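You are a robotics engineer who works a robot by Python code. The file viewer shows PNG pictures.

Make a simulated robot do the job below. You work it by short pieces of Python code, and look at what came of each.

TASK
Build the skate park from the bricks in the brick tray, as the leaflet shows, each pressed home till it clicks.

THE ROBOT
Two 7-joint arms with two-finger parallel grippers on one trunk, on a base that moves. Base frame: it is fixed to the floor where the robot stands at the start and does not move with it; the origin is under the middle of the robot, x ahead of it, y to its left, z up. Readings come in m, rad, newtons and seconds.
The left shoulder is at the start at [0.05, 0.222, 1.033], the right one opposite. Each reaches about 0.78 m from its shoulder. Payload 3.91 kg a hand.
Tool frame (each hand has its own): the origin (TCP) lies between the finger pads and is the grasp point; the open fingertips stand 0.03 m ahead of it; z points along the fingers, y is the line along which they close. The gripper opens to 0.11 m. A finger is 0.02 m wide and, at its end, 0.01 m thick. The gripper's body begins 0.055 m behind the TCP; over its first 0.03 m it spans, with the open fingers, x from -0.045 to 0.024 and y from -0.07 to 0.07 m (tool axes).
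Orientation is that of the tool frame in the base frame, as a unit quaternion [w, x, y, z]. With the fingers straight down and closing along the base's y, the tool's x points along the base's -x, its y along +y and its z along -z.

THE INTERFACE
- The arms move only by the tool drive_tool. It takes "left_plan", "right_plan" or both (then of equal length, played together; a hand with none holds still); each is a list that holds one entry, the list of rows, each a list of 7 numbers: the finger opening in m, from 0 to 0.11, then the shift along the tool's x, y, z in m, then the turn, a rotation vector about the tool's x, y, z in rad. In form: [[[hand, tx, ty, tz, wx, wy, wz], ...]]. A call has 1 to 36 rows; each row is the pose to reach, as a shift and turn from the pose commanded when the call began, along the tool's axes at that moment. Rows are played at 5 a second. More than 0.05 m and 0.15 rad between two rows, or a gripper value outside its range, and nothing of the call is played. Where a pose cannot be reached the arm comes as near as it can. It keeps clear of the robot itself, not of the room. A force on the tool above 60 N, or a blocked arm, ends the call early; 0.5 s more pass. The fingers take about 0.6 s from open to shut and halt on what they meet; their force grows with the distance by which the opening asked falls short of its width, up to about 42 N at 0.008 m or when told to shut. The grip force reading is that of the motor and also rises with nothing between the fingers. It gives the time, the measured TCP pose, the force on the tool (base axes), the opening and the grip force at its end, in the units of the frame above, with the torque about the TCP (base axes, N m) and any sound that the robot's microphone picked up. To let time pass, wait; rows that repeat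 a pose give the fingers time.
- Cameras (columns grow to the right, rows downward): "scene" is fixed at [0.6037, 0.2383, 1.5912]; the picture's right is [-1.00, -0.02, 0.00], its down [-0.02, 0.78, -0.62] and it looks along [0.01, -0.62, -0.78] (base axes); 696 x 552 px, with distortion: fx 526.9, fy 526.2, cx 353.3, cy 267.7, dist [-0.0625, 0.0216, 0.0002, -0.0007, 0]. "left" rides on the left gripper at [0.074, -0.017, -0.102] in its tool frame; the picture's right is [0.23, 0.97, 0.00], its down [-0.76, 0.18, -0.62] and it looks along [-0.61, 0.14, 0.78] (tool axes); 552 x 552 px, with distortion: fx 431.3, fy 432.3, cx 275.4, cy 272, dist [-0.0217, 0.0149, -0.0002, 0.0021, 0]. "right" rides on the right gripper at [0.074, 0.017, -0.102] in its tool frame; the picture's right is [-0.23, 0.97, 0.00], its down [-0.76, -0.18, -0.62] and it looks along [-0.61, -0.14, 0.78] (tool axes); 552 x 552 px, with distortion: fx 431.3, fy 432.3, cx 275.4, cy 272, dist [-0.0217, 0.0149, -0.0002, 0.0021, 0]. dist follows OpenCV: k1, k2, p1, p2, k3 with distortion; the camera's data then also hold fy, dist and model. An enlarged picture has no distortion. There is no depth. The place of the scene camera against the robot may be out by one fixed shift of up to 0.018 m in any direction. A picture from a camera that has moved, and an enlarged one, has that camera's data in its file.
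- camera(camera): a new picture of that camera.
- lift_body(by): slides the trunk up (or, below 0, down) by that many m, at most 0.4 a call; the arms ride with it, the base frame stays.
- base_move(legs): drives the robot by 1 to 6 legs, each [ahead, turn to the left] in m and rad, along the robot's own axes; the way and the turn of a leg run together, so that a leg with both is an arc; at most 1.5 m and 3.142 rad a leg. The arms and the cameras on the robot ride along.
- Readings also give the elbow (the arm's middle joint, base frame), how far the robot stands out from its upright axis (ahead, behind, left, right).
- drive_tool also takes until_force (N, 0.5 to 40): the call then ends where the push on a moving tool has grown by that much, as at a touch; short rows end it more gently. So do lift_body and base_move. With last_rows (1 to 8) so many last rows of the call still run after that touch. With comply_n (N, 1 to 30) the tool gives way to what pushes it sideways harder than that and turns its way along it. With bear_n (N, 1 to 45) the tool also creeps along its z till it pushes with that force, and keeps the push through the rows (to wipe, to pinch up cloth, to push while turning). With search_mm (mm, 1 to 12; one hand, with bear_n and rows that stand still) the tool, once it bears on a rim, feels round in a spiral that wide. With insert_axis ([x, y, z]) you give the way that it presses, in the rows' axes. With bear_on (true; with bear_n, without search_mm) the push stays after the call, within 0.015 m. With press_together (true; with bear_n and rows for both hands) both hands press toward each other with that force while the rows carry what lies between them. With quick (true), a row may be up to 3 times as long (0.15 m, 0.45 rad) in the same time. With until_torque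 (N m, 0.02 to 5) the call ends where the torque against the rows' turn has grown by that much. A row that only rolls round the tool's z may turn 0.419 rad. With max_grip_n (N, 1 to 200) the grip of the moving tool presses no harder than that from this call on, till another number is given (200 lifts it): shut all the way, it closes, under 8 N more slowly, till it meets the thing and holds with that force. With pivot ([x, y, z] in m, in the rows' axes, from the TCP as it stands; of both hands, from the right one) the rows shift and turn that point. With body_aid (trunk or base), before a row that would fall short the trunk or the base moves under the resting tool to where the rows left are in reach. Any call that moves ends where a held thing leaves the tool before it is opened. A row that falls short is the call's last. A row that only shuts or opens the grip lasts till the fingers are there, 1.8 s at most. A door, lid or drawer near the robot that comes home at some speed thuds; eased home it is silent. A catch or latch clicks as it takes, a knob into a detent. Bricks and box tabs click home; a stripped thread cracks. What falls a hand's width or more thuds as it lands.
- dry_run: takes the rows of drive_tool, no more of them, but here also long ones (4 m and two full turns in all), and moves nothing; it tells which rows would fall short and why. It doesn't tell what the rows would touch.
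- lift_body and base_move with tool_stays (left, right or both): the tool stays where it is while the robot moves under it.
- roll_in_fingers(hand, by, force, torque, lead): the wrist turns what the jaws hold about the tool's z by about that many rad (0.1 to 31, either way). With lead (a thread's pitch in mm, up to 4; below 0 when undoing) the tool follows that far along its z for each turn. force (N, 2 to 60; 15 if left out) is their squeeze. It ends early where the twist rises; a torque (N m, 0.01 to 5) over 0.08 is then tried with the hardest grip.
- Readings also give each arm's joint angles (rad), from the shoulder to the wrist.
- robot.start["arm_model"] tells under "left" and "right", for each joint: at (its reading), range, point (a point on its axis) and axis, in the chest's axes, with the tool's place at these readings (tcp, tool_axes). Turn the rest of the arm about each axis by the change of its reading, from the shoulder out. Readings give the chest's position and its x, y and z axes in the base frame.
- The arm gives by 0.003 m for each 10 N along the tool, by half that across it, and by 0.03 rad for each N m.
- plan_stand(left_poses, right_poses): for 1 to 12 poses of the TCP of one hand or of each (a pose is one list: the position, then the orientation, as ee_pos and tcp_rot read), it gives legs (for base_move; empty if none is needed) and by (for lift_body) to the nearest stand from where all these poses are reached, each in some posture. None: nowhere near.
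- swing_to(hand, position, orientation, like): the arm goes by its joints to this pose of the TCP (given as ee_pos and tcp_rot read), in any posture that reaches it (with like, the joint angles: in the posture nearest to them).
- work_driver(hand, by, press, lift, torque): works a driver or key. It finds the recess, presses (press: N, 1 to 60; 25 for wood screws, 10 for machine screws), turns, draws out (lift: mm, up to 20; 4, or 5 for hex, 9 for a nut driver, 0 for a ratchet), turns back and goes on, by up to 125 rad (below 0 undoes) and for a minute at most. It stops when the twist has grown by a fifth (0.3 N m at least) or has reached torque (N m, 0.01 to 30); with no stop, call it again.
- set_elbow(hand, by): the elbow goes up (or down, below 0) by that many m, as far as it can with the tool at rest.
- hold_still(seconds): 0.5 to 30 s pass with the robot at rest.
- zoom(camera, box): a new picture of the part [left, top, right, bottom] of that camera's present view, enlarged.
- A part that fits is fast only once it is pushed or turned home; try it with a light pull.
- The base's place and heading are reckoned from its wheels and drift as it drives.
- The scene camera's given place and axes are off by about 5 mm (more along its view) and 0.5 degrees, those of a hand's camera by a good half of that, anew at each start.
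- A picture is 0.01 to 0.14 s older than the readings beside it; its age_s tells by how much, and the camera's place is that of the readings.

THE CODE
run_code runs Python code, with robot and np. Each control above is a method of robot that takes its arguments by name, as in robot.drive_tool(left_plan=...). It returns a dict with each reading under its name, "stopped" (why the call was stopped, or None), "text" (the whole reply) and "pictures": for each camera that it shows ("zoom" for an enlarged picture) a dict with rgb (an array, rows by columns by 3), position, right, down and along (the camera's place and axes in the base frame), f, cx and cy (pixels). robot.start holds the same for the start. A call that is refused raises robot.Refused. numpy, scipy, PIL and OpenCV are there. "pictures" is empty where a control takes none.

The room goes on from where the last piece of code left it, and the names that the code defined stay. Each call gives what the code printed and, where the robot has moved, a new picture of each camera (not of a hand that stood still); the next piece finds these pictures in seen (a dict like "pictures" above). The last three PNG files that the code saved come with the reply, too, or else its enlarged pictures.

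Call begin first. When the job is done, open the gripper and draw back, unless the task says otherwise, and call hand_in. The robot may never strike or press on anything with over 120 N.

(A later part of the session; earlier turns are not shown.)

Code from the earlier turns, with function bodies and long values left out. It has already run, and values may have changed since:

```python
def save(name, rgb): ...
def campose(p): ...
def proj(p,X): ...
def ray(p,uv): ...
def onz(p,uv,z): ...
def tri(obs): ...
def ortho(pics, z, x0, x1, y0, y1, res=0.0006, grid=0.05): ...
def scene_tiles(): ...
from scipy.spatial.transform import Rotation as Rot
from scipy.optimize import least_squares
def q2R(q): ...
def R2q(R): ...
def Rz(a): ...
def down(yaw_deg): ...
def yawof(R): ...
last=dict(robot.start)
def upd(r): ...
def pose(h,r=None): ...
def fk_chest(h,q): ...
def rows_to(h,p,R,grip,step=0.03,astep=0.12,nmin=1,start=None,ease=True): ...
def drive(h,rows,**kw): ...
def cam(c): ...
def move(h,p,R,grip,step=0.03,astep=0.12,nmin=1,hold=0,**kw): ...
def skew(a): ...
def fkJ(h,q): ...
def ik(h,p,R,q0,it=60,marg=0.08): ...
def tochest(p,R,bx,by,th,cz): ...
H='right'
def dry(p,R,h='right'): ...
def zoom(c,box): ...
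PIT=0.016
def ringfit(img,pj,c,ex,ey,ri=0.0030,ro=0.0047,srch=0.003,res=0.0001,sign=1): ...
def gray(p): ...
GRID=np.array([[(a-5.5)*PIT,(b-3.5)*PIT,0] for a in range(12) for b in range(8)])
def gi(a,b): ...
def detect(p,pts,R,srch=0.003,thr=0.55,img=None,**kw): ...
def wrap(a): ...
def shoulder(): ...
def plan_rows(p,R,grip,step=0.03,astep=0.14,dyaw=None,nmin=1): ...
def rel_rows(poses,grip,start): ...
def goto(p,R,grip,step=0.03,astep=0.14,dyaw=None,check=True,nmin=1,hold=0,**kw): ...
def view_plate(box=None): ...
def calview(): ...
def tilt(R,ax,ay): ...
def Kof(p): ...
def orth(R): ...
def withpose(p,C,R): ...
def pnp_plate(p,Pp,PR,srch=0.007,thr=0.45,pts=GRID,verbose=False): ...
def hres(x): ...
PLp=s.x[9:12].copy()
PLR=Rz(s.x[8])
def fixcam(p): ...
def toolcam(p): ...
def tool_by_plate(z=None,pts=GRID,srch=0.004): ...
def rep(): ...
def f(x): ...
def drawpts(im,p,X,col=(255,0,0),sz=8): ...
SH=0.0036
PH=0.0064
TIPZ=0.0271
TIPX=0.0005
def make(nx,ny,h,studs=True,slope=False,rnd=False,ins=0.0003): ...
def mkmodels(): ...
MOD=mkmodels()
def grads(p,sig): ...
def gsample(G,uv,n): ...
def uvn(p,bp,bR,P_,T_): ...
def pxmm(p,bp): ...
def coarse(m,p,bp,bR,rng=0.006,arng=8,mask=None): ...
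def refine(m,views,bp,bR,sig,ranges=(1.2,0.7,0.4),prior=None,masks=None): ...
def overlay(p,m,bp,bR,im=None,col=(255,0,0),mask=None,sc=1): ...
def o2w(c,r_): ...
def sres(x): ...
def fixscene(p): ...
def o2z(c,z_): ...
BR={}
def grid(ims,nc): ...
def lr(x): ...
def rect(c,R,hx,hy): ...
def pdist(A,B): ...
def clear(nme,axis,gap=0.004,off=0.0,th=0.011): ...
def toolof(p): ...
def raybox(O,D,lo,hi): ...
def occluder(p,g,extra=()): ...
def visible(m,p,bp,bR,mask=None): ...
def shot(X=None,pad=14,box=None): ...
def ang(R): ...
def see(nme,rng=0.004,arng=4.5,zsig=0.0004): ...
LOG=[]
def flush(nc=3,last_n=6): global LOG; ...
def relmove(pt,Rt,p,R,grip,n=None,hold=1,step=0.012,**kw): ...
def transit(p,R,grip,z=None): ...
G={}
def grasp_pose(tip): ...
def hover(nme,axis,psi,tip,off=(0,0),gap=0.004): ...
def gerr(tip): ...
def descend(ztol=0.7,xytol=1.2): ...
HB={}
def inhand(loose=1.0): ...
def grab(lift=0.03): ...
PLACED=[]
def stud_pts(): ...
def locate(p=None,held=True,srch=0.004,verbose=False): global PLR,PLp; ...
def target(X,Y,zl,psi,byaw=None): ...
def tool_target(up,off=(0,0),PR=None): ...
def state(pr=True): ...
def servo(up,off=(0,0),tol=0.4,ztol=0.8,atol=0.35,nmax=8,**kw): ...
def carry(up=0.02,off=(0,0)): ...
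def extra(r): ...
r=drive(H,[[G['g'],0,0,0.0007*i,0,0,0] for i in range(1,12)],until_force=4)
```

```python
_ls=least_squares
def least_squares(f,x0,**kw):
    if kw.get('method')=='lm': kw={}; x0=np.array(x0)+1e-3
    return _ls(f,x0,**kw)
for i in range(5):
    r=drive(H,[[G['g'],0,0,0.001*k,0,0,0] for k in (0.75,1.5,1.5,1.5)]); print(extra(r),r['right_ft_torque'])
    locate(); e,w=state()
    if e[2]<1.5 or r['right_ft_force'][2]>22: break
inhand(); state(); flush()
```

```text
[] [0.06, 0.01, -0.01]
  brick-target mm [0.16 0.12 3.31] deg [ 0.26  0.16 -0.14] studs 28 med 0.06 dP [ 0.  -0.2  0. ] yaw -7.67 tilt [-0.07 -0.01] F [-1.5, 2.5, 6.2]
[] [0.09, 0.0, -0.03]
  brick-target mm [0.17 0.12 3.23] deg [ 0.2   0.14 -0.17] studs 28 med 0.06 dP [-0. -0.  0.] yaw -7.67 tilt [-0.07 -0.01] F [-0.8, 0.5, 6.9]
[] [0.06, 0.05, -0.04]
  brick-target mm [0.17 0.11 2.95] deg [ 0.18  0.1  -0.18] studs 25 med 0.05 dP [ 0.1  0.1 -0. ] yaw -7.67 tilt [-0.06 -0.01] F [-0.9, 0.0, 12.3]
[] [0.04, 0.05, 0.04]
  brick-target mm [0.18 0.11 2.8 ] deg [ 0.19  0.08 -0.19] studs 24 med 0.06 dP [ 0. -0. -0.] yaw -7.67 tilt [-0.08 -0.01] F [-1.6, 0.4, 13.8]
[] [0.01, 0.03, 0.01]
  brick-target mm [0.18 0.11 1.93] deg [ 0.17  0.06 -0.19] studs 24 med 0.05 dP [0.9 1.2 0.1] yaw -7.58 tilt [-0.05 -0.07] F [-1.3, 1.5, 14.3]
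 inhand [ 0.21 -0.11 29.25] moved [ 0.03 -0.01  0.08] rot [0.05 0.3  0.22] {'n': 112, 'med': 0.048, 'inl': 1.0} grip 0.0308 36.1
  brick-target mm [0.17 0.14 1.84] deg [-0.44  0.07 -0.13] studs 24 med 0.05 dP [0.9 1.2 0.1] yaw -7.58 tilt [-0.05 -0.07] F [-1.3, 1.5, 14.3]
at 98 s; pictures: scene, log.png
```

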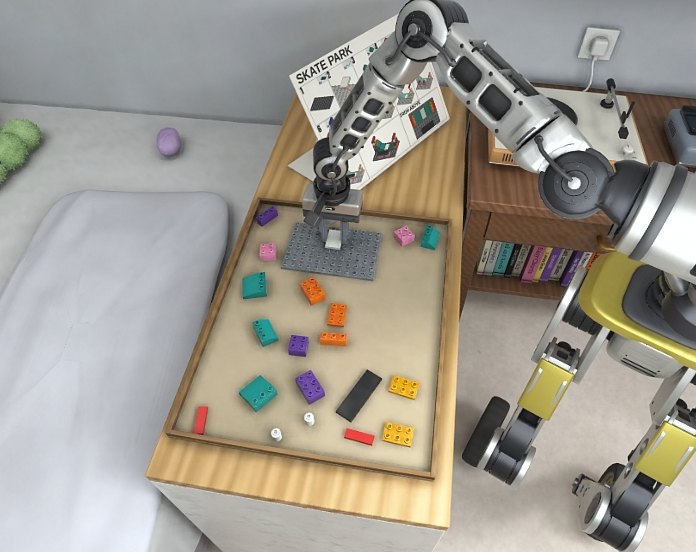

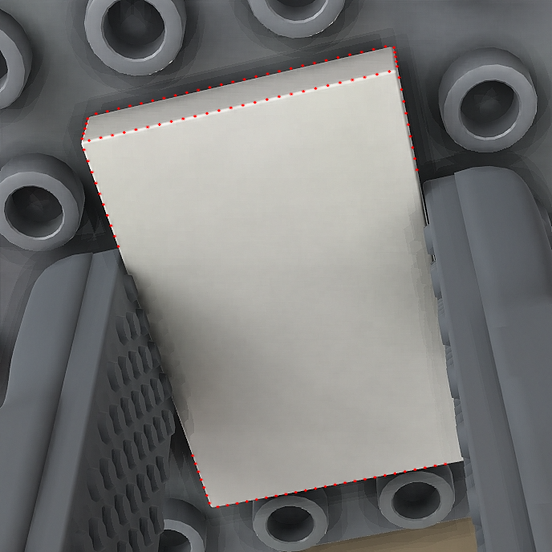

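```python
def unload(g):
    for it in range(4):
        F=pose(H)[1].T@np.array(last['right_ft_force'])
        if abs(F[2])<2.5 and np.abs(F[:2]).max()<3: break
        d=F*[0.00015,0.00015,0.0003]*0.9
        r=drive(H,[[g]+[float(v) for v in d]+[0,0,0]]*4)
        if extra(r): print(extra(r))
    print('  unloaded',last['right_ft_force'])
def release(up=0.02,gap=0.003):
    unload(G['g']); g=G['w']+2*gap
    r=drive(H,[[g,0,0,0,0,0,0]]*3); print('  open',r['right_grip_width'],extra(r))
    r=drive(H,[[g,0,0,-up*t,0,0,0] for t in (0.15,0.5,0.85,1,1)])
def placed_check(nme=None,sig=(.001,.001,.002,.02,.02,.02),show=True):
    nme=nme or G['n']; n_,ty,bp,bR=[q for q in PLACED if q[0]==nme][0]; m=MOD[ty]
    p0=locate(held=False); pt,Rt=toolof(p0); PR=G['PR']; Pp=PLp.copy()
    p=shot((Pp+(bp+m['verts']@bR.T)@PR.T-pt)@Rt,pad=16); p=withpose(p,*campose(p0))
    ex=[(MOD[t_],Pp+PR@b_,PR@R_) for k_,t_,b_,R_ in PLACED if k_!=nme]
    oc=occluder(p,last['right_grip_width'],ex); sig=np.array(sig)
    if m['rnd']: sig[5]=1e-5
    p1,R1,inf=refine(m,[p],Pp+PR@(bp+[0,0,0.0004]),PR@bR,sig,masks=[oc],prior=(Pp+PR@bp,PR@bR))
    e=(PR.T@(p1-Pp)-bp)*1000;w=np.degrees(Rot.from_matrix(PR.T@R1@bR.T).as_rotvec())
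    print(f'  placed {nme}: off',np.round(e,2),'deg',np.round(w,2),inf)
    if show: LOG.append(overlay(p,m,Pp+PR@bp,PR@bR,mask=oc,col=(255,0,0)))
    return e,w
def commit(): PLACED.append((G['n'],BR[G['n']]['ty'],G['tp'].copy(),G['tR'].copy()))
release(); commit(); placed_check(); flush()
```

```text
unloaded [0.7, -1.0, 2.0]
  open 0.0376 []
  placed white: off [0.17 0.16 1.97] deg [-0.35  0.12 -0.06] {'n': 166, 'med': 0.036, 'inl': 1.0}
at 103 s; pictures: scene, right, log.png
```

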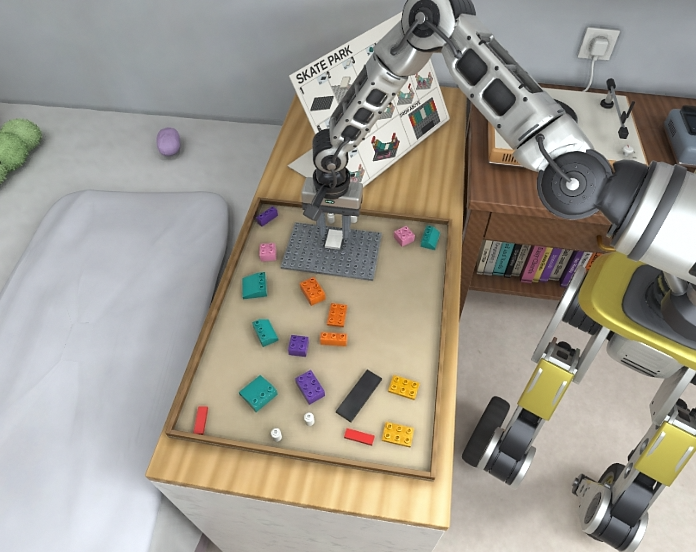

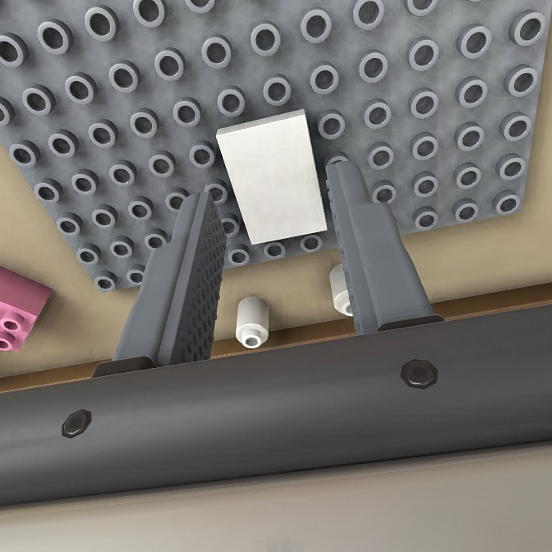

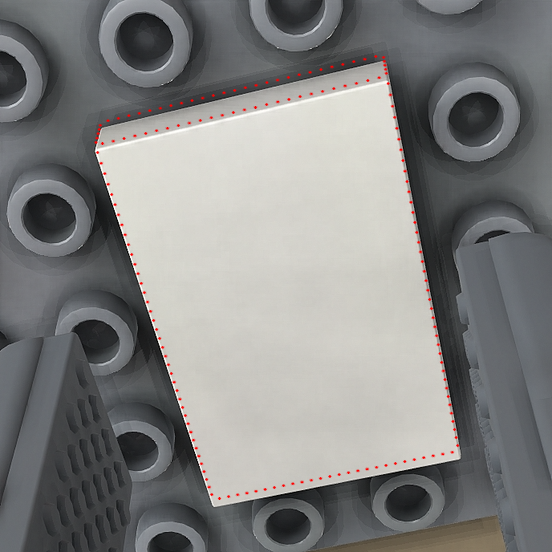

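```python
def sounds(r): return [l for l in extra(r) if not l.startswith('stopped in row')]
def push(g,fmax=30,stepmm=1.5,nmax=14,stop_on_click=True):
    heard=[]
    for i in range(nmax):
        r=drive(H,[[g,0,0,stepmm/1000*k,0,0,0] for k in (0.5,1,1,1)]); s_=sounds(r); heard+=s_
        print('   push',r['right_ee_pos'][2],r['right_ft_force'],r['right_ft_torque'],s_)
        if r['stopped'] or r['right_ft_force'][2]>fmax or (stop_on_click and any('click' in x for x in s_)): break
    return heard
def tamp(top,off=(0,0),g=0.0,fmax=30,up=0.02):
    """press with the fingertips at the target's centre+off (plate mm); top: height of the surface above the brick's bottom"""
    R=down(round((yawof(pose(H)[1])-ang(PLR))/90)*90+ang(PLR))
    for hgt in (0.008,0.0045):
        pt,Rt=toolof(G['pic']); p=PLp+PLR@(G['tp']+[off[0]/1000,off[1]/1000,top+hgt])-R@[TIPX,0,TIPZ]
        if hgt==0.008: drive(H,[[g,0,0,0,0,0,0]]*3)
        relmove(pt,Rt,p,R,g,step=0.006,hold=1); locate(held=False)
    r=drive(H,[[g,0,0,0.001*i,0,0,0] for i in range(1,11)],until_force=4); h=sounds(r); print(h)
    h+=push(g,fmax)
    r=drive(H,[[g,0,0,-(up+0.006)*t,0,0,0] for t in (0.15,0.3,0.6,0.85,1,1)])
    drive(H,[[0.07,0,0,0,0,0,0]]*3)
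    return h
tamp(PH); placed_check(); flush()
```

```text
STOPPED: stopped in row 7 (right hand): the force on the tool changed by as much as was asked; the commanded pose now lies on the row's line, as far along as the tool got
[]
   push 0.774 [-0.2, -0.5, 2.5] [0.0, 0.0, -0.02] []
   push 0.7739 [-0.3, 0.1, 6.8] [-0.03, 0.04, -0.01] []
   push 0.7737 [-2.9, 0.1, 8.6] [-0.06, 0.1, 0.01] []
   push 0.7736 [-3.0, -0.2, 12.6] [-0.05, 0.09, -0.01] []
   push 0.774 [-3.2, 0.5, 13.9] [-0.01, 0.1, 0.0] []
   push 0.7715 [-0.7, -0.9, 14.4] [-0.03, 0.04, 0.03] ['heard: click']
  placed white: off [ 0.12  0.08 -0.01] deg [ 0.32  0.22 -0.08] {'n': 166, 'med': 0.039, 'inl': 1.0}
at 115 s; pictures: scene, right, log.png
```

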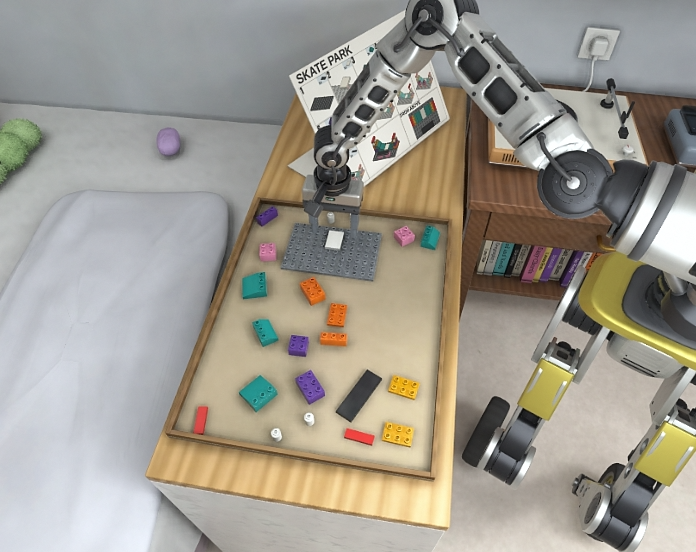

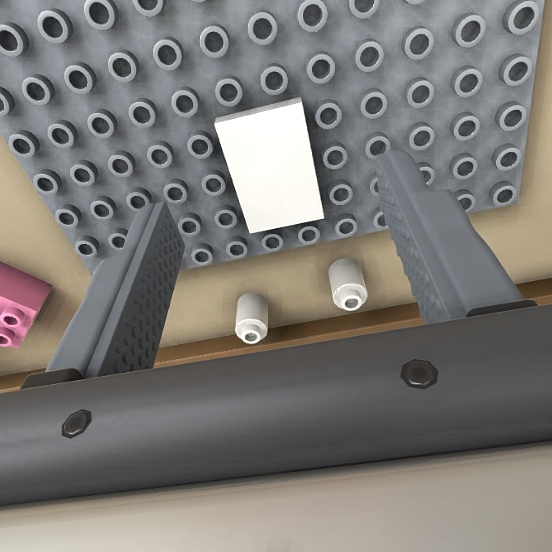

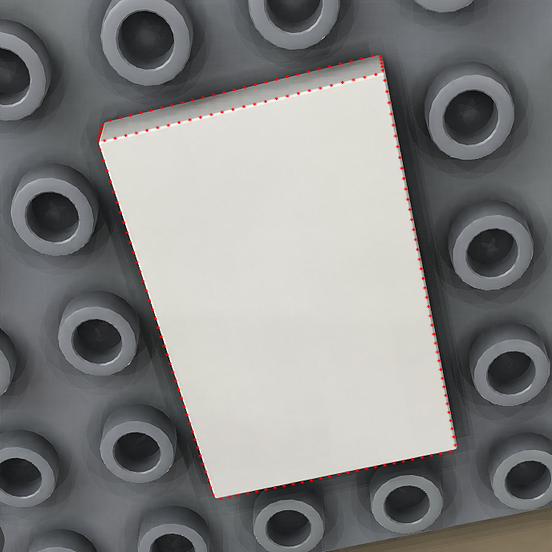

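```python
hover('s3A','y',-44,0.0055); descend(); flush()
```

```text
hover [0.778, -0.1456, 0.7951] -43.9 [0.44, 1.164, -0.394, 1.314, -1.943, 1.545, -1.438] [0.5949, -0.368, 0.9963]
 see s3A: d [-1.5  0.4  0.8] z 0.8 yaw -43.45 {'n': 243, 'med': 0.055, 'inl': 0.97}
 see s3A: d [ 0.1  1.3 -0.5] z 0.3 yaw -43.55 {'n': 245, 'med': 0.059, 'inl': 0.98}
  err [ 1.32 -0.63 17.27] [-0.22 -0.21  0.13]
 see s3A: d [ 0.2 -1.5  0.1] z 0.4 yaw -43.35 {'n': 240, 'med': 0.046, 'inl': 0.98}
  err [ 1.04  1.35 -0.31] [-0.07  0.17  0.13]
 see s3A: d [-0.3  0.3 -0.2] z 0.2 yaw -43.55 {'n': 241, 'med': 0.047, 'inl': 0.99}
  err [ 0.03 -1.06 -0.31] [ 0.12  0.23 -0.3 ]
at 125 s; pictures: scene, right, log.png
```

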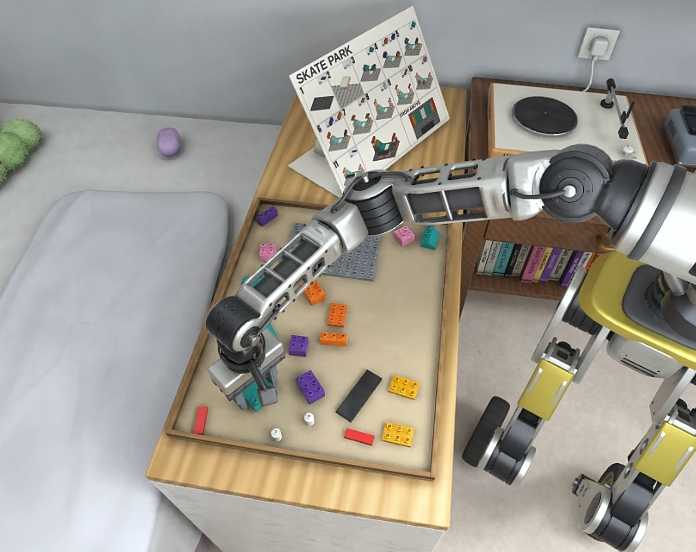

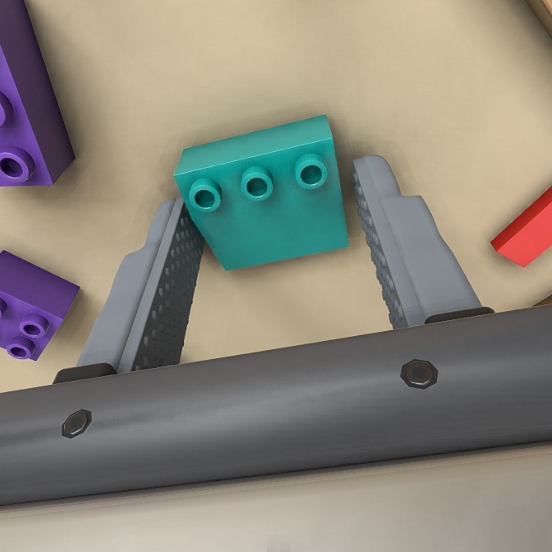

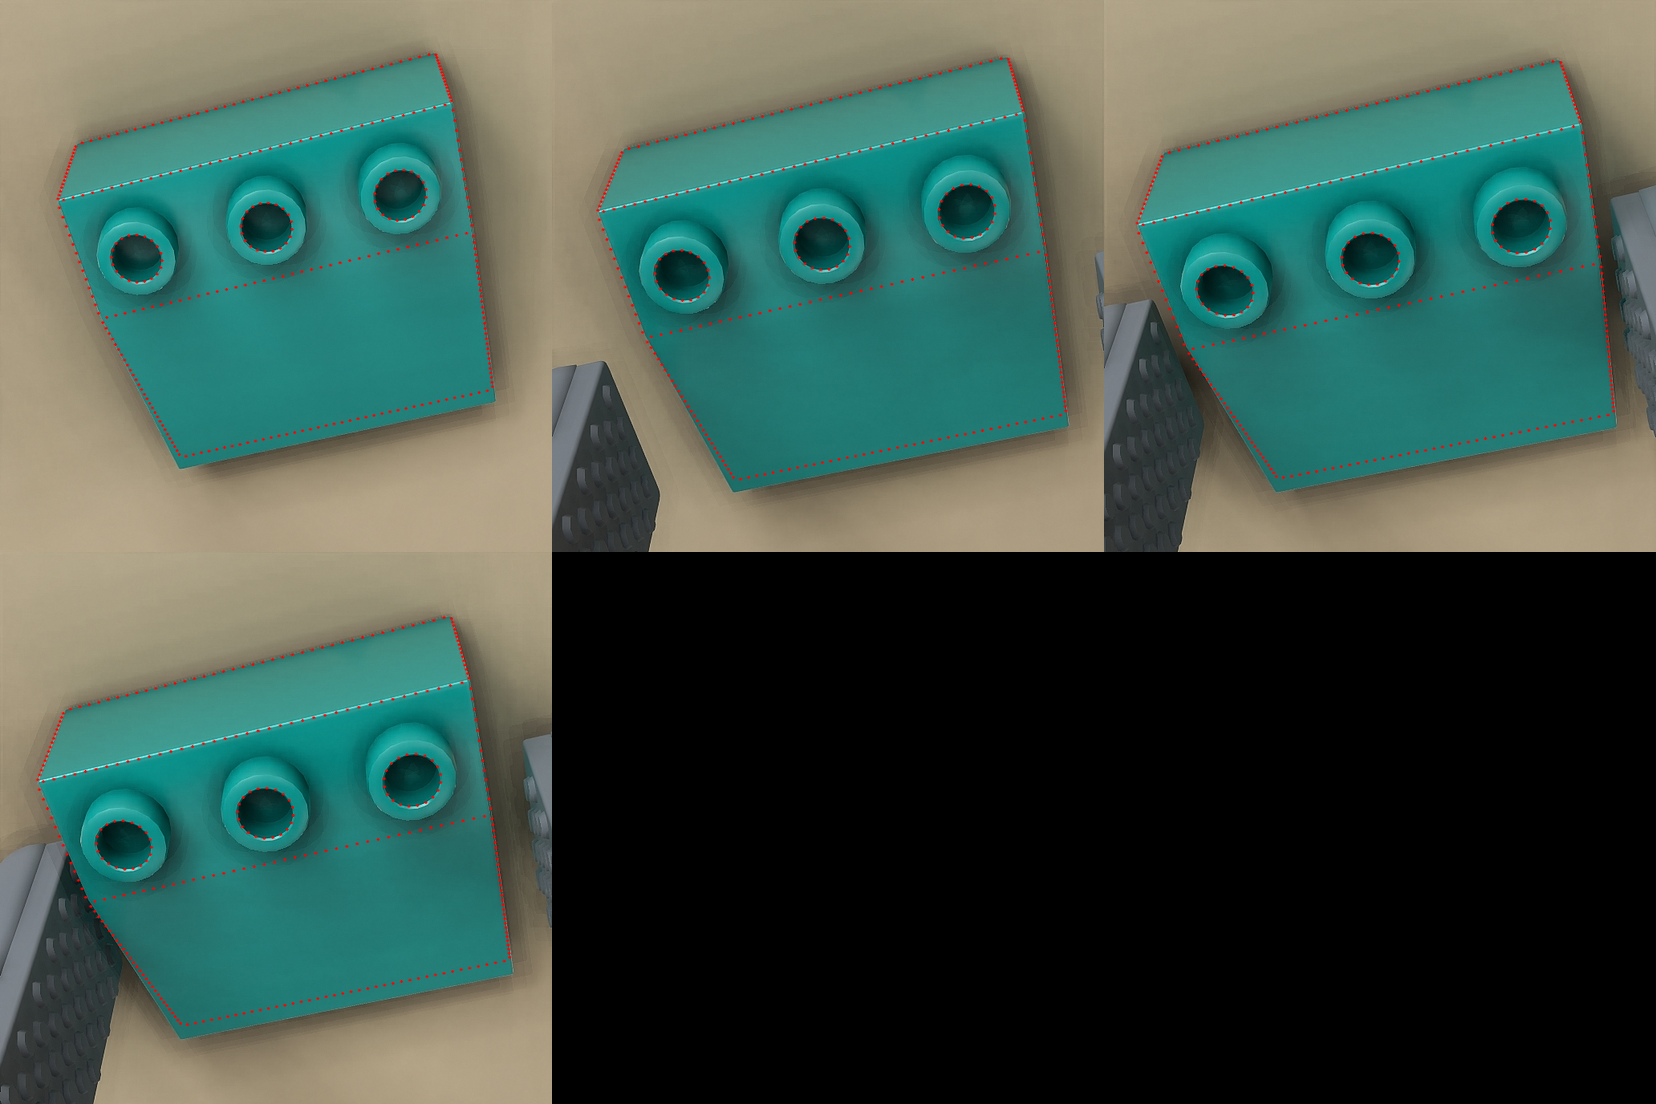

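```python
b=BR['s3A'];p=G['pic']
for uv,sg in (((181,1039-552),-1),((513,974-552),1)):
    s_=least_squares(lambda x:proj(p,b['p']+b['R']@[0.0237,sg*0.0237,x[0]])[0]-uv,[0.005],x_scale=0.001); print(s_.x,s_.fun)
LIP=float(s_.x[0]); MOD=mkmodels()
G['pic']=see('s3A',0.0012,0)
grab(); target(40,-24,0,-180,180); carry(0.022,(1.5,0)); flush()
```

```text
[0.0065] [-1.0251 -0.13  ]
[0.0068] [ 0.0157 -0.0038]
 see s3A: d [ 0.  -0.1 -0.2] z 0.0 yaw -43.56 {'n': 302, 'med': 0.045, 'inl': 0.99}
 shut 0.0465 35.1 [-0.2, 0.0, -0.6]
 inhand [ 0.69 -0.14 31.75] moved [ 0.11 -0.14 -0.75] rot [-0.17  0.34 -0.31] {'n': 237, 'med': 0.038, 'inl': 0.99} grip 0.0465 35.4
 target brick yaw on plate -180.0
 carry [0.354, 2.028, -1.669, 1.482, -0.487, 0.593, -0.035] [0.5393, -0.4654, 1.2124]
 inhand [ 0.72 -0.08 31.79] moved [0.03 0.06 0.05] rot [-0.25  0.35 -0.34] {'n': 241, 'med': 0.046, 'inl': 0.97} grip 0.0466 35.6
  brick-target mm [ 0.98 -0.57 20.76] deg [-0.08 -0.21 -0.11] studs 25 med 0.12 dP [1.4 1.5 0.6] yaw -7.54 tilt [0.04 0.04] F [0.3, -0.5, -0.8]
at 135 s; pictures: scene, right, log.png
```

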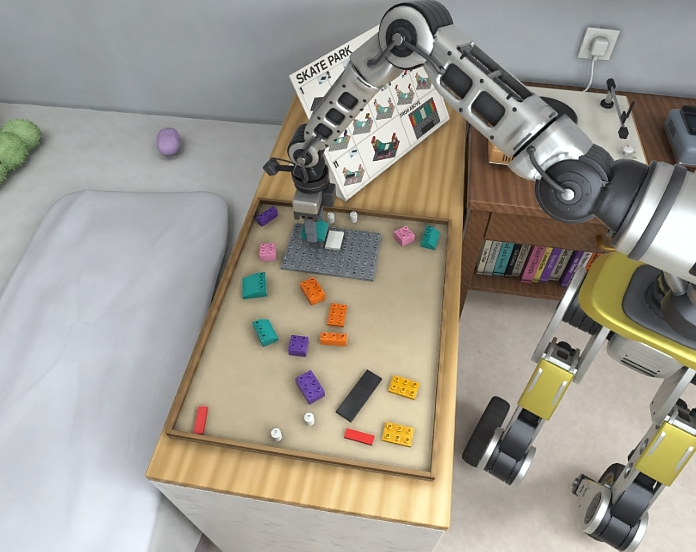

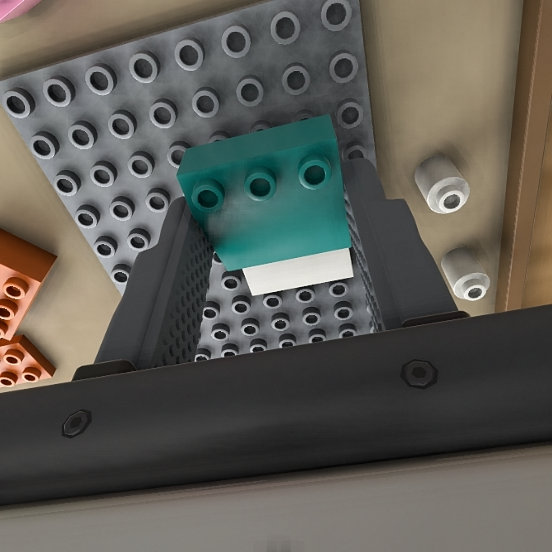

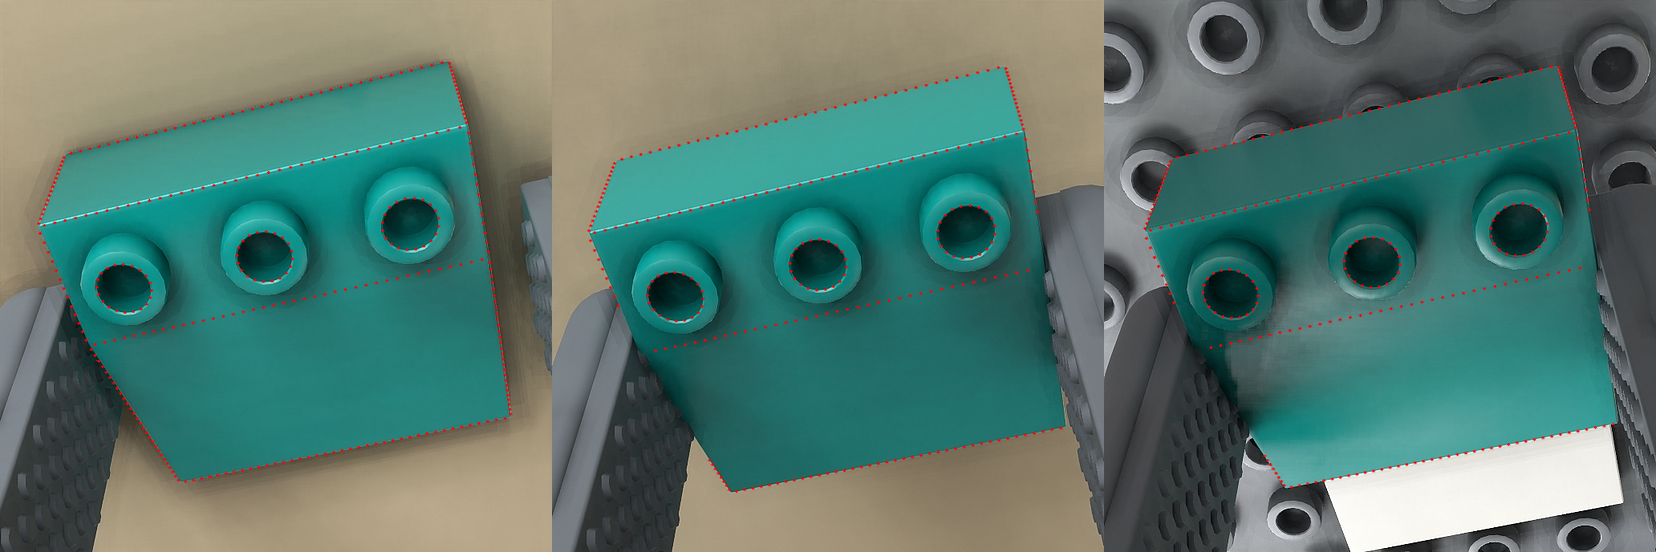

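```python
LIP=0.0066; MOD=mkmodels()
def servo(up,off=(0,0),tol=0.4,ztol=0.8,atol=0.4,nmax=9,**kw):
    for it in range(nmax):
        e,w=state(False)
        if np.abs(e[:2]-off).max()<tol and abs(e[2]-up*1000)<ztol and np.abs(w).max()<atol: return True
        pt,Rt=toolof(G['pic']); p,R=tool_target(up,off,G['PR'])
        if it>0 and np.linalg.norm(p-pt)<0.003:
            bc=pt+Rt@HB['p']; bt=p+R@HB['p']
            R=Rt@Rot.from_rotvec(0.5*Rot.from_matrix(Rt.T@R).as_rotvec()).as_matrix(); p=bc+0.7*(bt-bc)-R@HB['p']
        r=relmove(pt,Rt,p,R,G['g'],step=0.004,hold=2,**kw)
        locate(); e,w=state()
        if r['stopped']: return False
    return None
def touch(n=12,f=4):
    r=drive(H,[[G['g'],0,0,0.0007*i,0,0,0] for i in range(1,n+1)],until_force=f)
    if sounds(r): print(sounds(r))
    locate(); return state()
def seat(fmax=34,zstop=None,stepmm=2.0,nmax=12):
    heard=[]
    for i in range(nmax):
        F=pose(H)[1].T@np.array(last['right_ft_force']); side=[float(v)*0.00008 if abs(v)>2.5 else 0.0 for v in F[:2]]
        r=drive(H,[[G['g'],side[0]*k,side[1]*k,stepmm/1000*k,0,0,0] for k in (0.5,1,1,1)]); s_=sounds(r); heard+=s_
        locate(); e,w=state(False); print('   seat',np.round(e,2),np.round(w,2),r['right_ft_force'],r['right_ft_torque'],s_)
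        if r['stopped'] or r['right_ft_force'][2]>fmax or any('click' in x for x in s_) or (zstop and e[2]<zstop): break
    return heard
print(servo(0.009,(1.0,0),tol=0.7,ztol=1.2,until_force=4))
ok=servo(SH+0.0018,(0.1,0),until_force=4); print(ok)
e,w=touch()
if np.abs(e[:2]).max()<0.7: seat(); inhand(); state()
flush()
```

```text
brick-target mm [0.67 0.82 8.57] deg [-0.1  -0.14 -0.11] studs 21 med 0.12 dP [-0.8 -2.   0.2] yaw -7.45 tilt [0.   0.07] F [0.2, -0.5, 0.8]
  brick-target mm [0.85 0.95 8.65] deg [-0.09 -0.15 -0.1 ] studs 21 med 0.14 dP [-0.1  0.   0. ] yaw -7.46 tilt [0.01 0.06] F [0.0, -0.7, 0.2]
  brick-target mm [ 1.25 -0.69  9.05] deg [ 0.1   0.14 -0.09] studs 21 med 0.12 dP [0.3 0.8 0.2] yaw -7.53 tilt [0.   0.04] F [-0.6, 0.9, 0.2]
True
  brick-target mm [-0.14  0.14  5.95] deg [ 0.1   0.18 -0.09] studs 21 med 0.14 dP [-1.4  0.5 -0.5] yaw -7.52 tilt [0.02 0.08] F [-0.1, 0.0, -0.7]
True
STOPPED: stopped in row 8 (right hand): the force on the tool changed by as much as was asked; the commanded pose now lies on the row's line, as far along as the tool got
  brick-target mm [ 0.07 -0.17  3.31] deg [0.11 0.15 0.07] studs 21 med 0.12 dP [1.4 0.5 0.4] yaw -7.72 tilt [0.05 0.01] F [-0.5, 0.5, 0.5]
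   seat [ 0.08 -0.17  3.31] [0.08 0.14 0.08] [-1.0, 0.1, 4.7] [0.02, 0.01, 0.0] []
   seat [ 0.08 -0.18  3.19] [0.09 0.05 0.08] [-0.8, 0.3, 8.6] [0.02, 0.05, 0.01] []
   seat [ 0.09 -0.18  3.03] [0.09 0.04 0.07] [-2.3, 1.0, 13.8] [0.04, 0.07, 0.0] []
   seat [ 0.09 -0.19  2.97] [ 0.14 -0.16  0.06] [-1.7, 1.1, 14.4] [0.02, 0.01, 0.06] []
   seat [ 0.09 -0.19  2.51] [ 0.2  -0.22  0.05] [-1.8, 2.3, 20.7] [0.07, 0.06, 0.07] []
   seat [ 0.1  -0.18  0.13] [ 0.15 -0.24  0.07] [-1.9, 1.7, 17.8] [0.08, 0.05, 0.04] ['heard: click']
 inhand [ 0.71 -0.02 31.43] moved [-0.02  0.06 -0.37] rot [-0.36 -0.13 -0.35] {'n': 237, 'med': 0.079, 'inl': 1.0} grip 0.0466 35.5
  brick-target mm [ 0.08 -0.25  0.49] deg [0.04 0.24 0.09] studs 20 med 0.12 dP [ 1.  -0.6  0.1] yaw -7.77 tilt [0.06 0.03] F [-1.9, 1.7, 17.8]
at 146 s; pictures: scene, right, log.png
```

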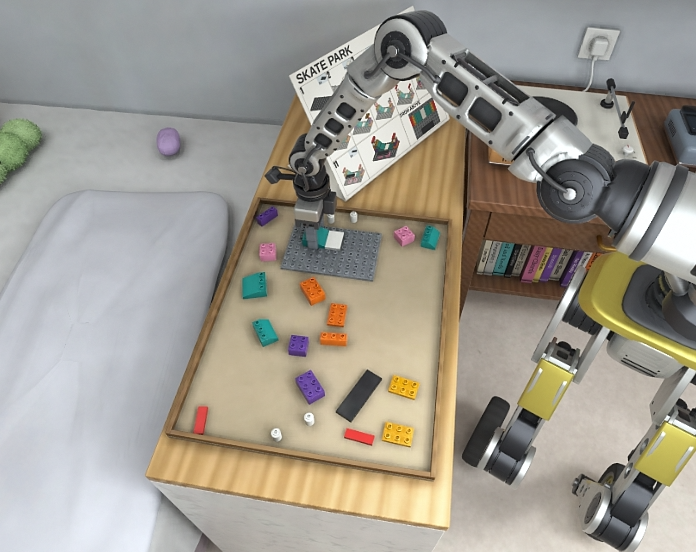

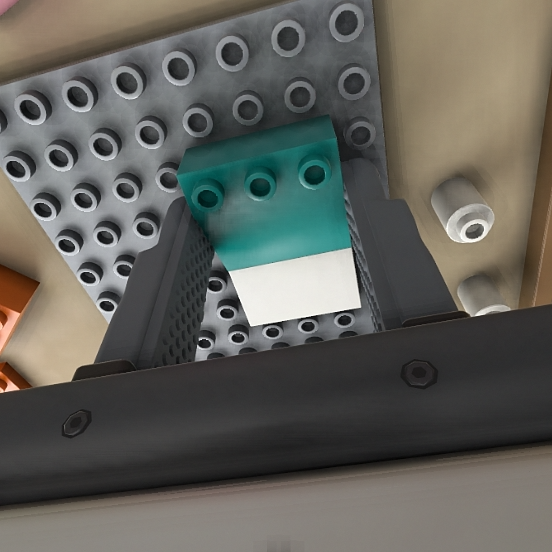

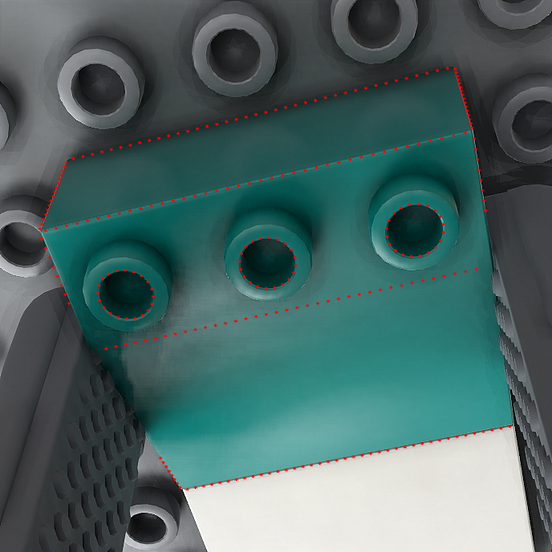

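```python
def finish(extra_mm=2.0,up=0.03):
    if extra_mm:
        r=drive(H,[[G['g'],0,0,extra_mm/1000*k,0,0,0] for k in (0.5,1,1,1)]); locate(); e,w=state(False); print('   extra',np.round(e,2),r['right_ft_force'],sounds(r))
    release(up=up); commit(); drive(H,[[G['w']+0.03,0,0,0,0,0,0]]*2); return placed_check()
finish()
hover('s3B','y',-170,0.0055); descend(); grab(); target(-40,-24,0,-180,0); flush(3,6)
```

```text
extra [ 0.07 -0.24  0.44] [-2.4, 2.2, 22.9] []
  unloaded [1.4, 0.0, 1.7]
  open 0.0536 []
  placed s3A: off [-0.06 -0.19  0.38] deg [-0.15  0.4   0.02] {'n': 296, 'med': 0.08, 'inl': 1.0}
 hover [0.8194, -0.3733, 0.7934] -169.7 [-0.127, 1.773, -0.766, 1.136, -0.883, 0.911, 0.093] [0.5898, -0.4222, 1.15]
 see s3B: d [-0.6  1.5 -1.1] z -1.1 yaw 10.04 {'n': 269, 'med': 0.089, 'inl': 0.86}
 see s3B: d [-0.1 -0.5  1.1] z 0.0 yaw 10.08 {'n': 261, 'med': 0.092, 'inl': 0.89}
  err [-1.22 -0.25 16.81] [-0.12  0.26 -0.24]
 see s3B: d [-0.5 -1.1  0.7] z 0.7 yaw 10.0 {'n': 256, 'med': 0.083, 'inl': 0.9}
  err [-0.48  0.34 -0.72] [-0.01  0.24 -0.07]
 see s3B: d [ 0.4 -0.1 -0.8] z -0.1 yaw 10.04 {'n': 260, 'med': 0.086, 'inl': 0.89}
  err [0.82 0.59 0.44] [ 0.09 -0.27  0.45]
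 shut 0.0461 37.8 [0.2, -0.1, -0.5]
 inhand [ 1.42 -0.22 32.77] moved [ 0.25 -0.22 -0.27] rot [-0.12  0.88  0.29] {'n': 202, 'med': 0.057, 'inl': 0.93} grip 0.0461 37.7
 target brick yaw on plate 0.0
at 163 s; pictures: scene, right, log.png
```

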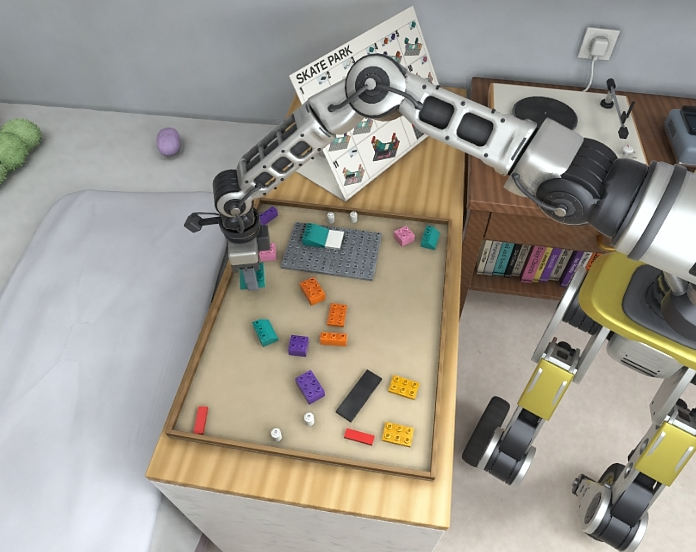

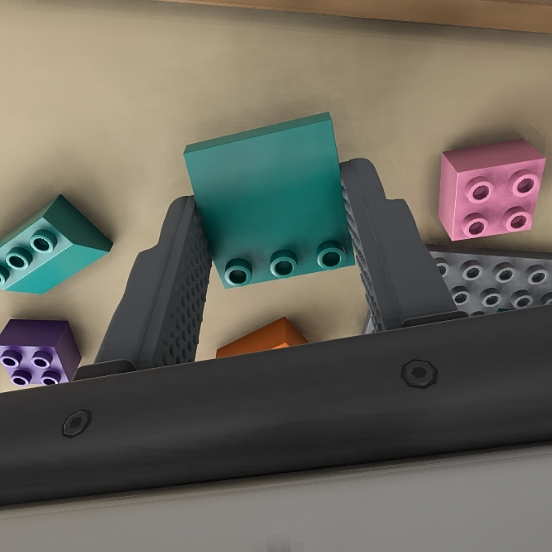

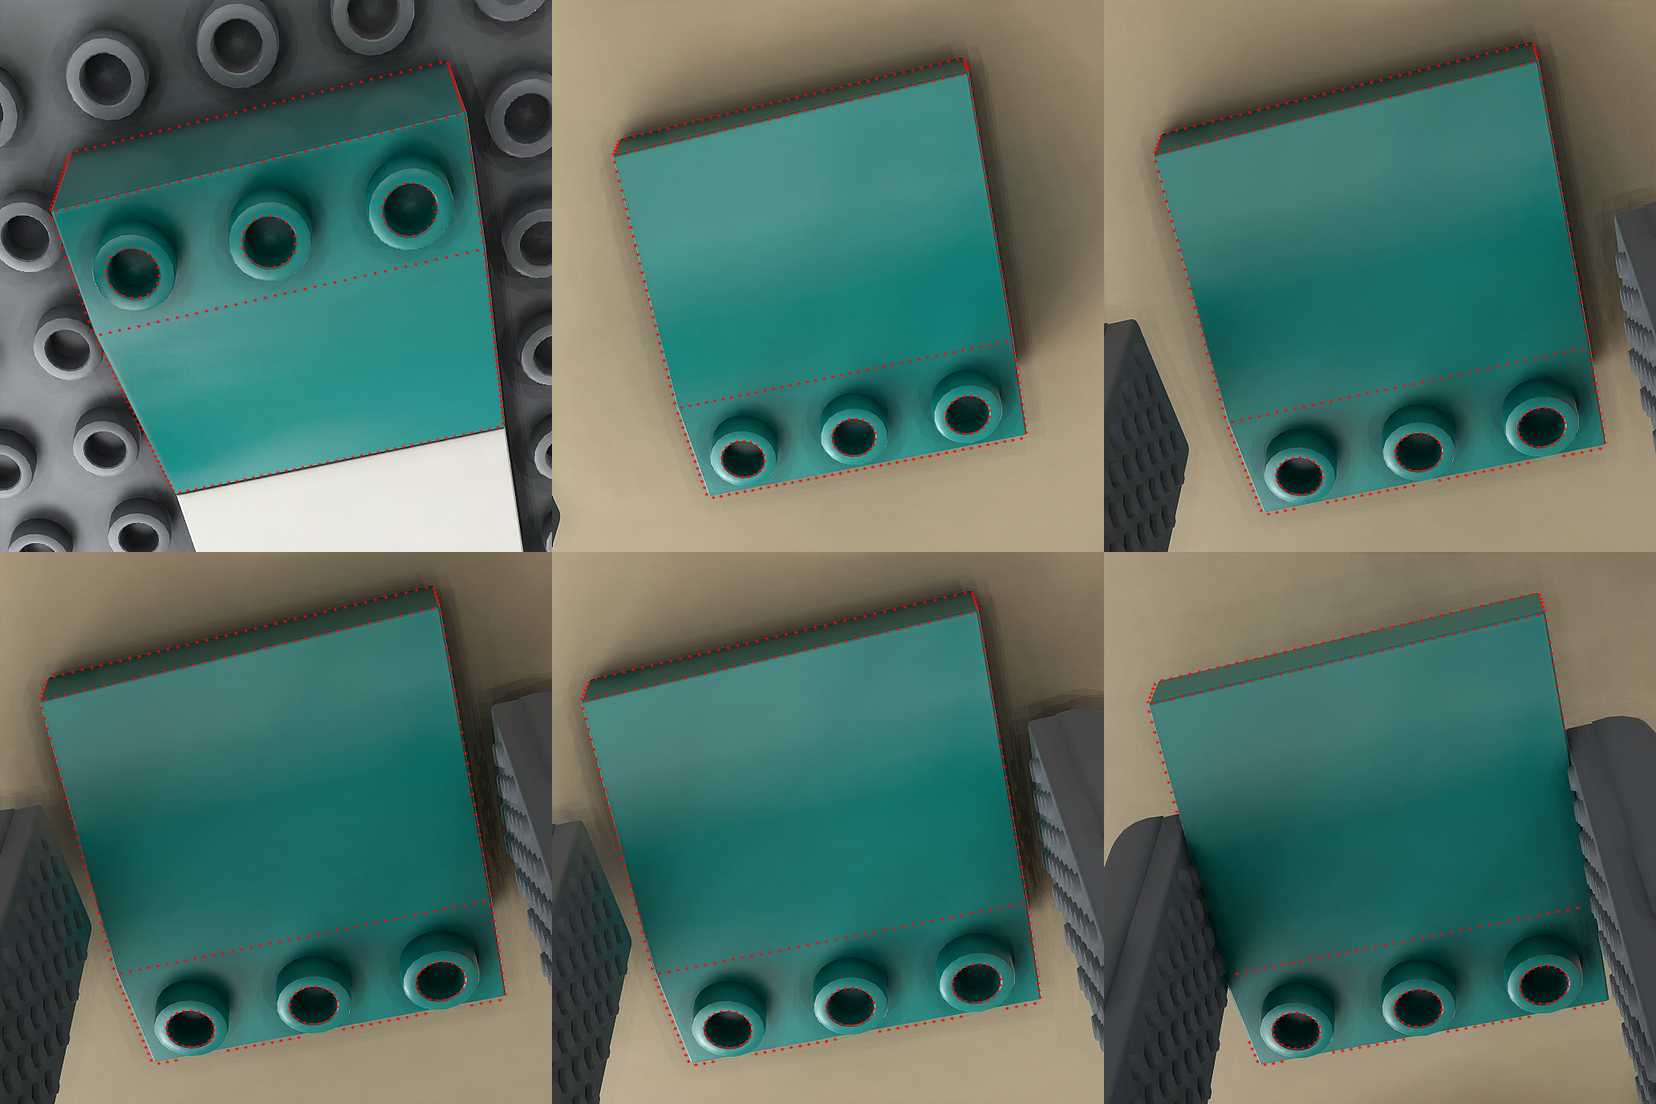

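```python
def place(nb_h=None,off=(0,0),up0=None,tol=0.4,zstop=None,fmax=34,stepmm=2.0):
    """nb_h: height of a neighbour above this brick's bottom; off: way to stand off from it (mm)"""
    off=np.array(off,float)
    carry(up0 or max(0.022,(nb_h or 0)+0.012),off*1.3)
    if nb_h:
        if servo(nb_h+0.003,off,tol=0.8,ztol=1.5,until_force=4) is False: print('bump'); return False
        if nb_h>0.012 and servo(SH+0.004,off,tol=1.0,ztol=1.5,until_force=4) is False: print('bump'); return False
    for tr in range(4):
        ok=servo(SH+0.0018,np.sign(off)*0.1,tol=tol,until_force=4)
        e,w=touch()
        if np.abs(e[:2]).max()<0.75 and e[2]<4.3: break
        drive(H,[[G['g'],0,0,-0.003,0,0,0]]*3); locate(); state()
    else: print('not centred'); return False
    h=seat(fmax=fmax,zstop=zstop,stepmm=stepmm); return any('click' in x for x in h)
ok=place(PH,(-1.0,0)); print(ok)
if ok: finish()
flush()
```

```text
carry [0.344, 2.173, -1.765, 1.829, -0.539, 0.375, -0.003] [0.5173, -0.4697, 1.2467]
 inhand [ 1.5  -0.18 32.76] moved [ 0.08  0.04 -0.01] rot [-0.17  1.39  0.34] {'n': 202, 'med': 0.049, 'inl': 0.95} grip 0.0461 37.4
  brick-target mm [ 0.15 -1.18 22.46] deg [-0.23 -0.87 -0.38] studs 11 med 0.09 dP [-0.4 -2.1 -0.2] yaw -8.07 tilt [-0.03 -0.04] F [0.5, -0.1, -0.6]
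  brick-target mm [-0.61  1.26  9.3 ] deg [ 0.17 -0.12  0.14] studs 11 med 0.12 dP [-0.3  1.5 -0.1] yaw -8.00 tilt [ 0.   -0.03] F [-1.3, -0.2, -0.6]
  brick-target mm [-0.59  1.38  9.37] deg [ 0.17 -0.13  0.13] studs 11 med 0.11 dP [-0.  0.  0.] yaw -8.00 tilt [ 0.01 -0.03] F [-0.4, 0.1, 0.6]
  brick-target mm [-1.53 -0.02 10.07] deg [0.04 0.48 0.13] studs 11 med 0.10 dP [-0.3 -0.5  0.2] yaw -8.17 tilt [0.05 0.01] F [0.4, -0.6, -1.0]
  brick-target mm [-1.68  0.11  8.81] deg [ 0.22 -0.13  0.13] studs 11 med 0.09 dP [ 0.1  0.8 -0.2] yaw -8.05 tilt [ 0.04 -0.01] F [-0.5, -0.3, -0.2]
  brick-target mm [ 0.07 -0.88  5.85] deg [-0.21  0.15  0.15] studs 10 med 0.12 dP [ 0.3 -0.2  1.1] yaw -8.10 tilt [ 0.03 -0.01] F [0.0, -0.3, 0.1]
  brick-target mm [ 0.05 -0.29  5.46] deg [-0.2   0.09  0.19] studs 14 med 0.10 dP [ 0.1  1.1 -1.1] yaw -8.02 tilt [ 0.04 -0.01] F [-0.7, -0.1, 0.7]
STOPPED: stopped in row 5 (right hand): the force on the tool changed by as much as was asked; the commanded pose now lies on the row's line, as far along as the tool got
  brick-target mm [ 0.41 -0.08  3.77] deg [-0.17  0.09 -0.02] studs 14 med 0.09 dP [ 0.7  0.5 -0.3] yaw -7.89 tilt [0.02 0.01] F [-0.2, 1.2, 1.0]
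   seat [ 0.42 -0.09  3.73] [-0.19 -0.02 -0.02] [-0.6, 0.8, 4.8] [-0.01, -0.07, 0.0] []
   seat [ 0.42 -0.08  3.44] [-0.22  0.06 -0.04] [-2.5, 0.9, 9.7] [0.04, 0.02, 0.02] []
   seat [ 0.41 -0.09  3.31] [-0.2  -0.12 -0.04] [-1.1, -0.2, 11.7] [0.01, -0.05, 0.0] []
   seat [ 0.41 -0.11  2.83] [-0.18 -0.17 -0.06] [-2.1, 2.0, 18.0] [0.1, 0.01, -0.02] []
   seat [ 0.4  -0.11  2.71] [-0.16 -0.09 -0.07] [-2.4, 1.4, 21.3] [0.13, 0.07, 0.02] []
   seat [ 0.39 -0.11  0.95] [-0.19 -0.04 -0.07] [-1.7, 1.2, 19.7] [0.12, 0.09, 0.02] []
   seat [ 0.39 -0.11  0.75] [-0.27 -0.24 -0.06] [-2.2, 2.0, 25.5] [0.03, -0.02, -0.03] []
   seat [ 0.39 -0.11  0.55] [-0.22 -0.65 -0.06] [-1.7, 2.5, 30.6] [-0.04, -0.13, -0.04] []
   seat [ 0.32 -0.12  0.17] [-0.19 -0.8  -0.09] [-2.8, 3.9, 34.5] [0.06, -0.18, 0.05] ['heard: click']
True
   extra [ 0.25 -0.12 -0.11] [-2.6, 4.0, 35.9] []
  unloaded [0.1, 0.8, 0.9]
  open 0.0532 []
  placed s3B: off [ 0.23 -0.14  0.08] deg [-0.16 -1.08 -0.11] {'n': 215, 'med': 0.058, 'inl': 1.0}
at 190 s; pictures: scene, right, log.png
```

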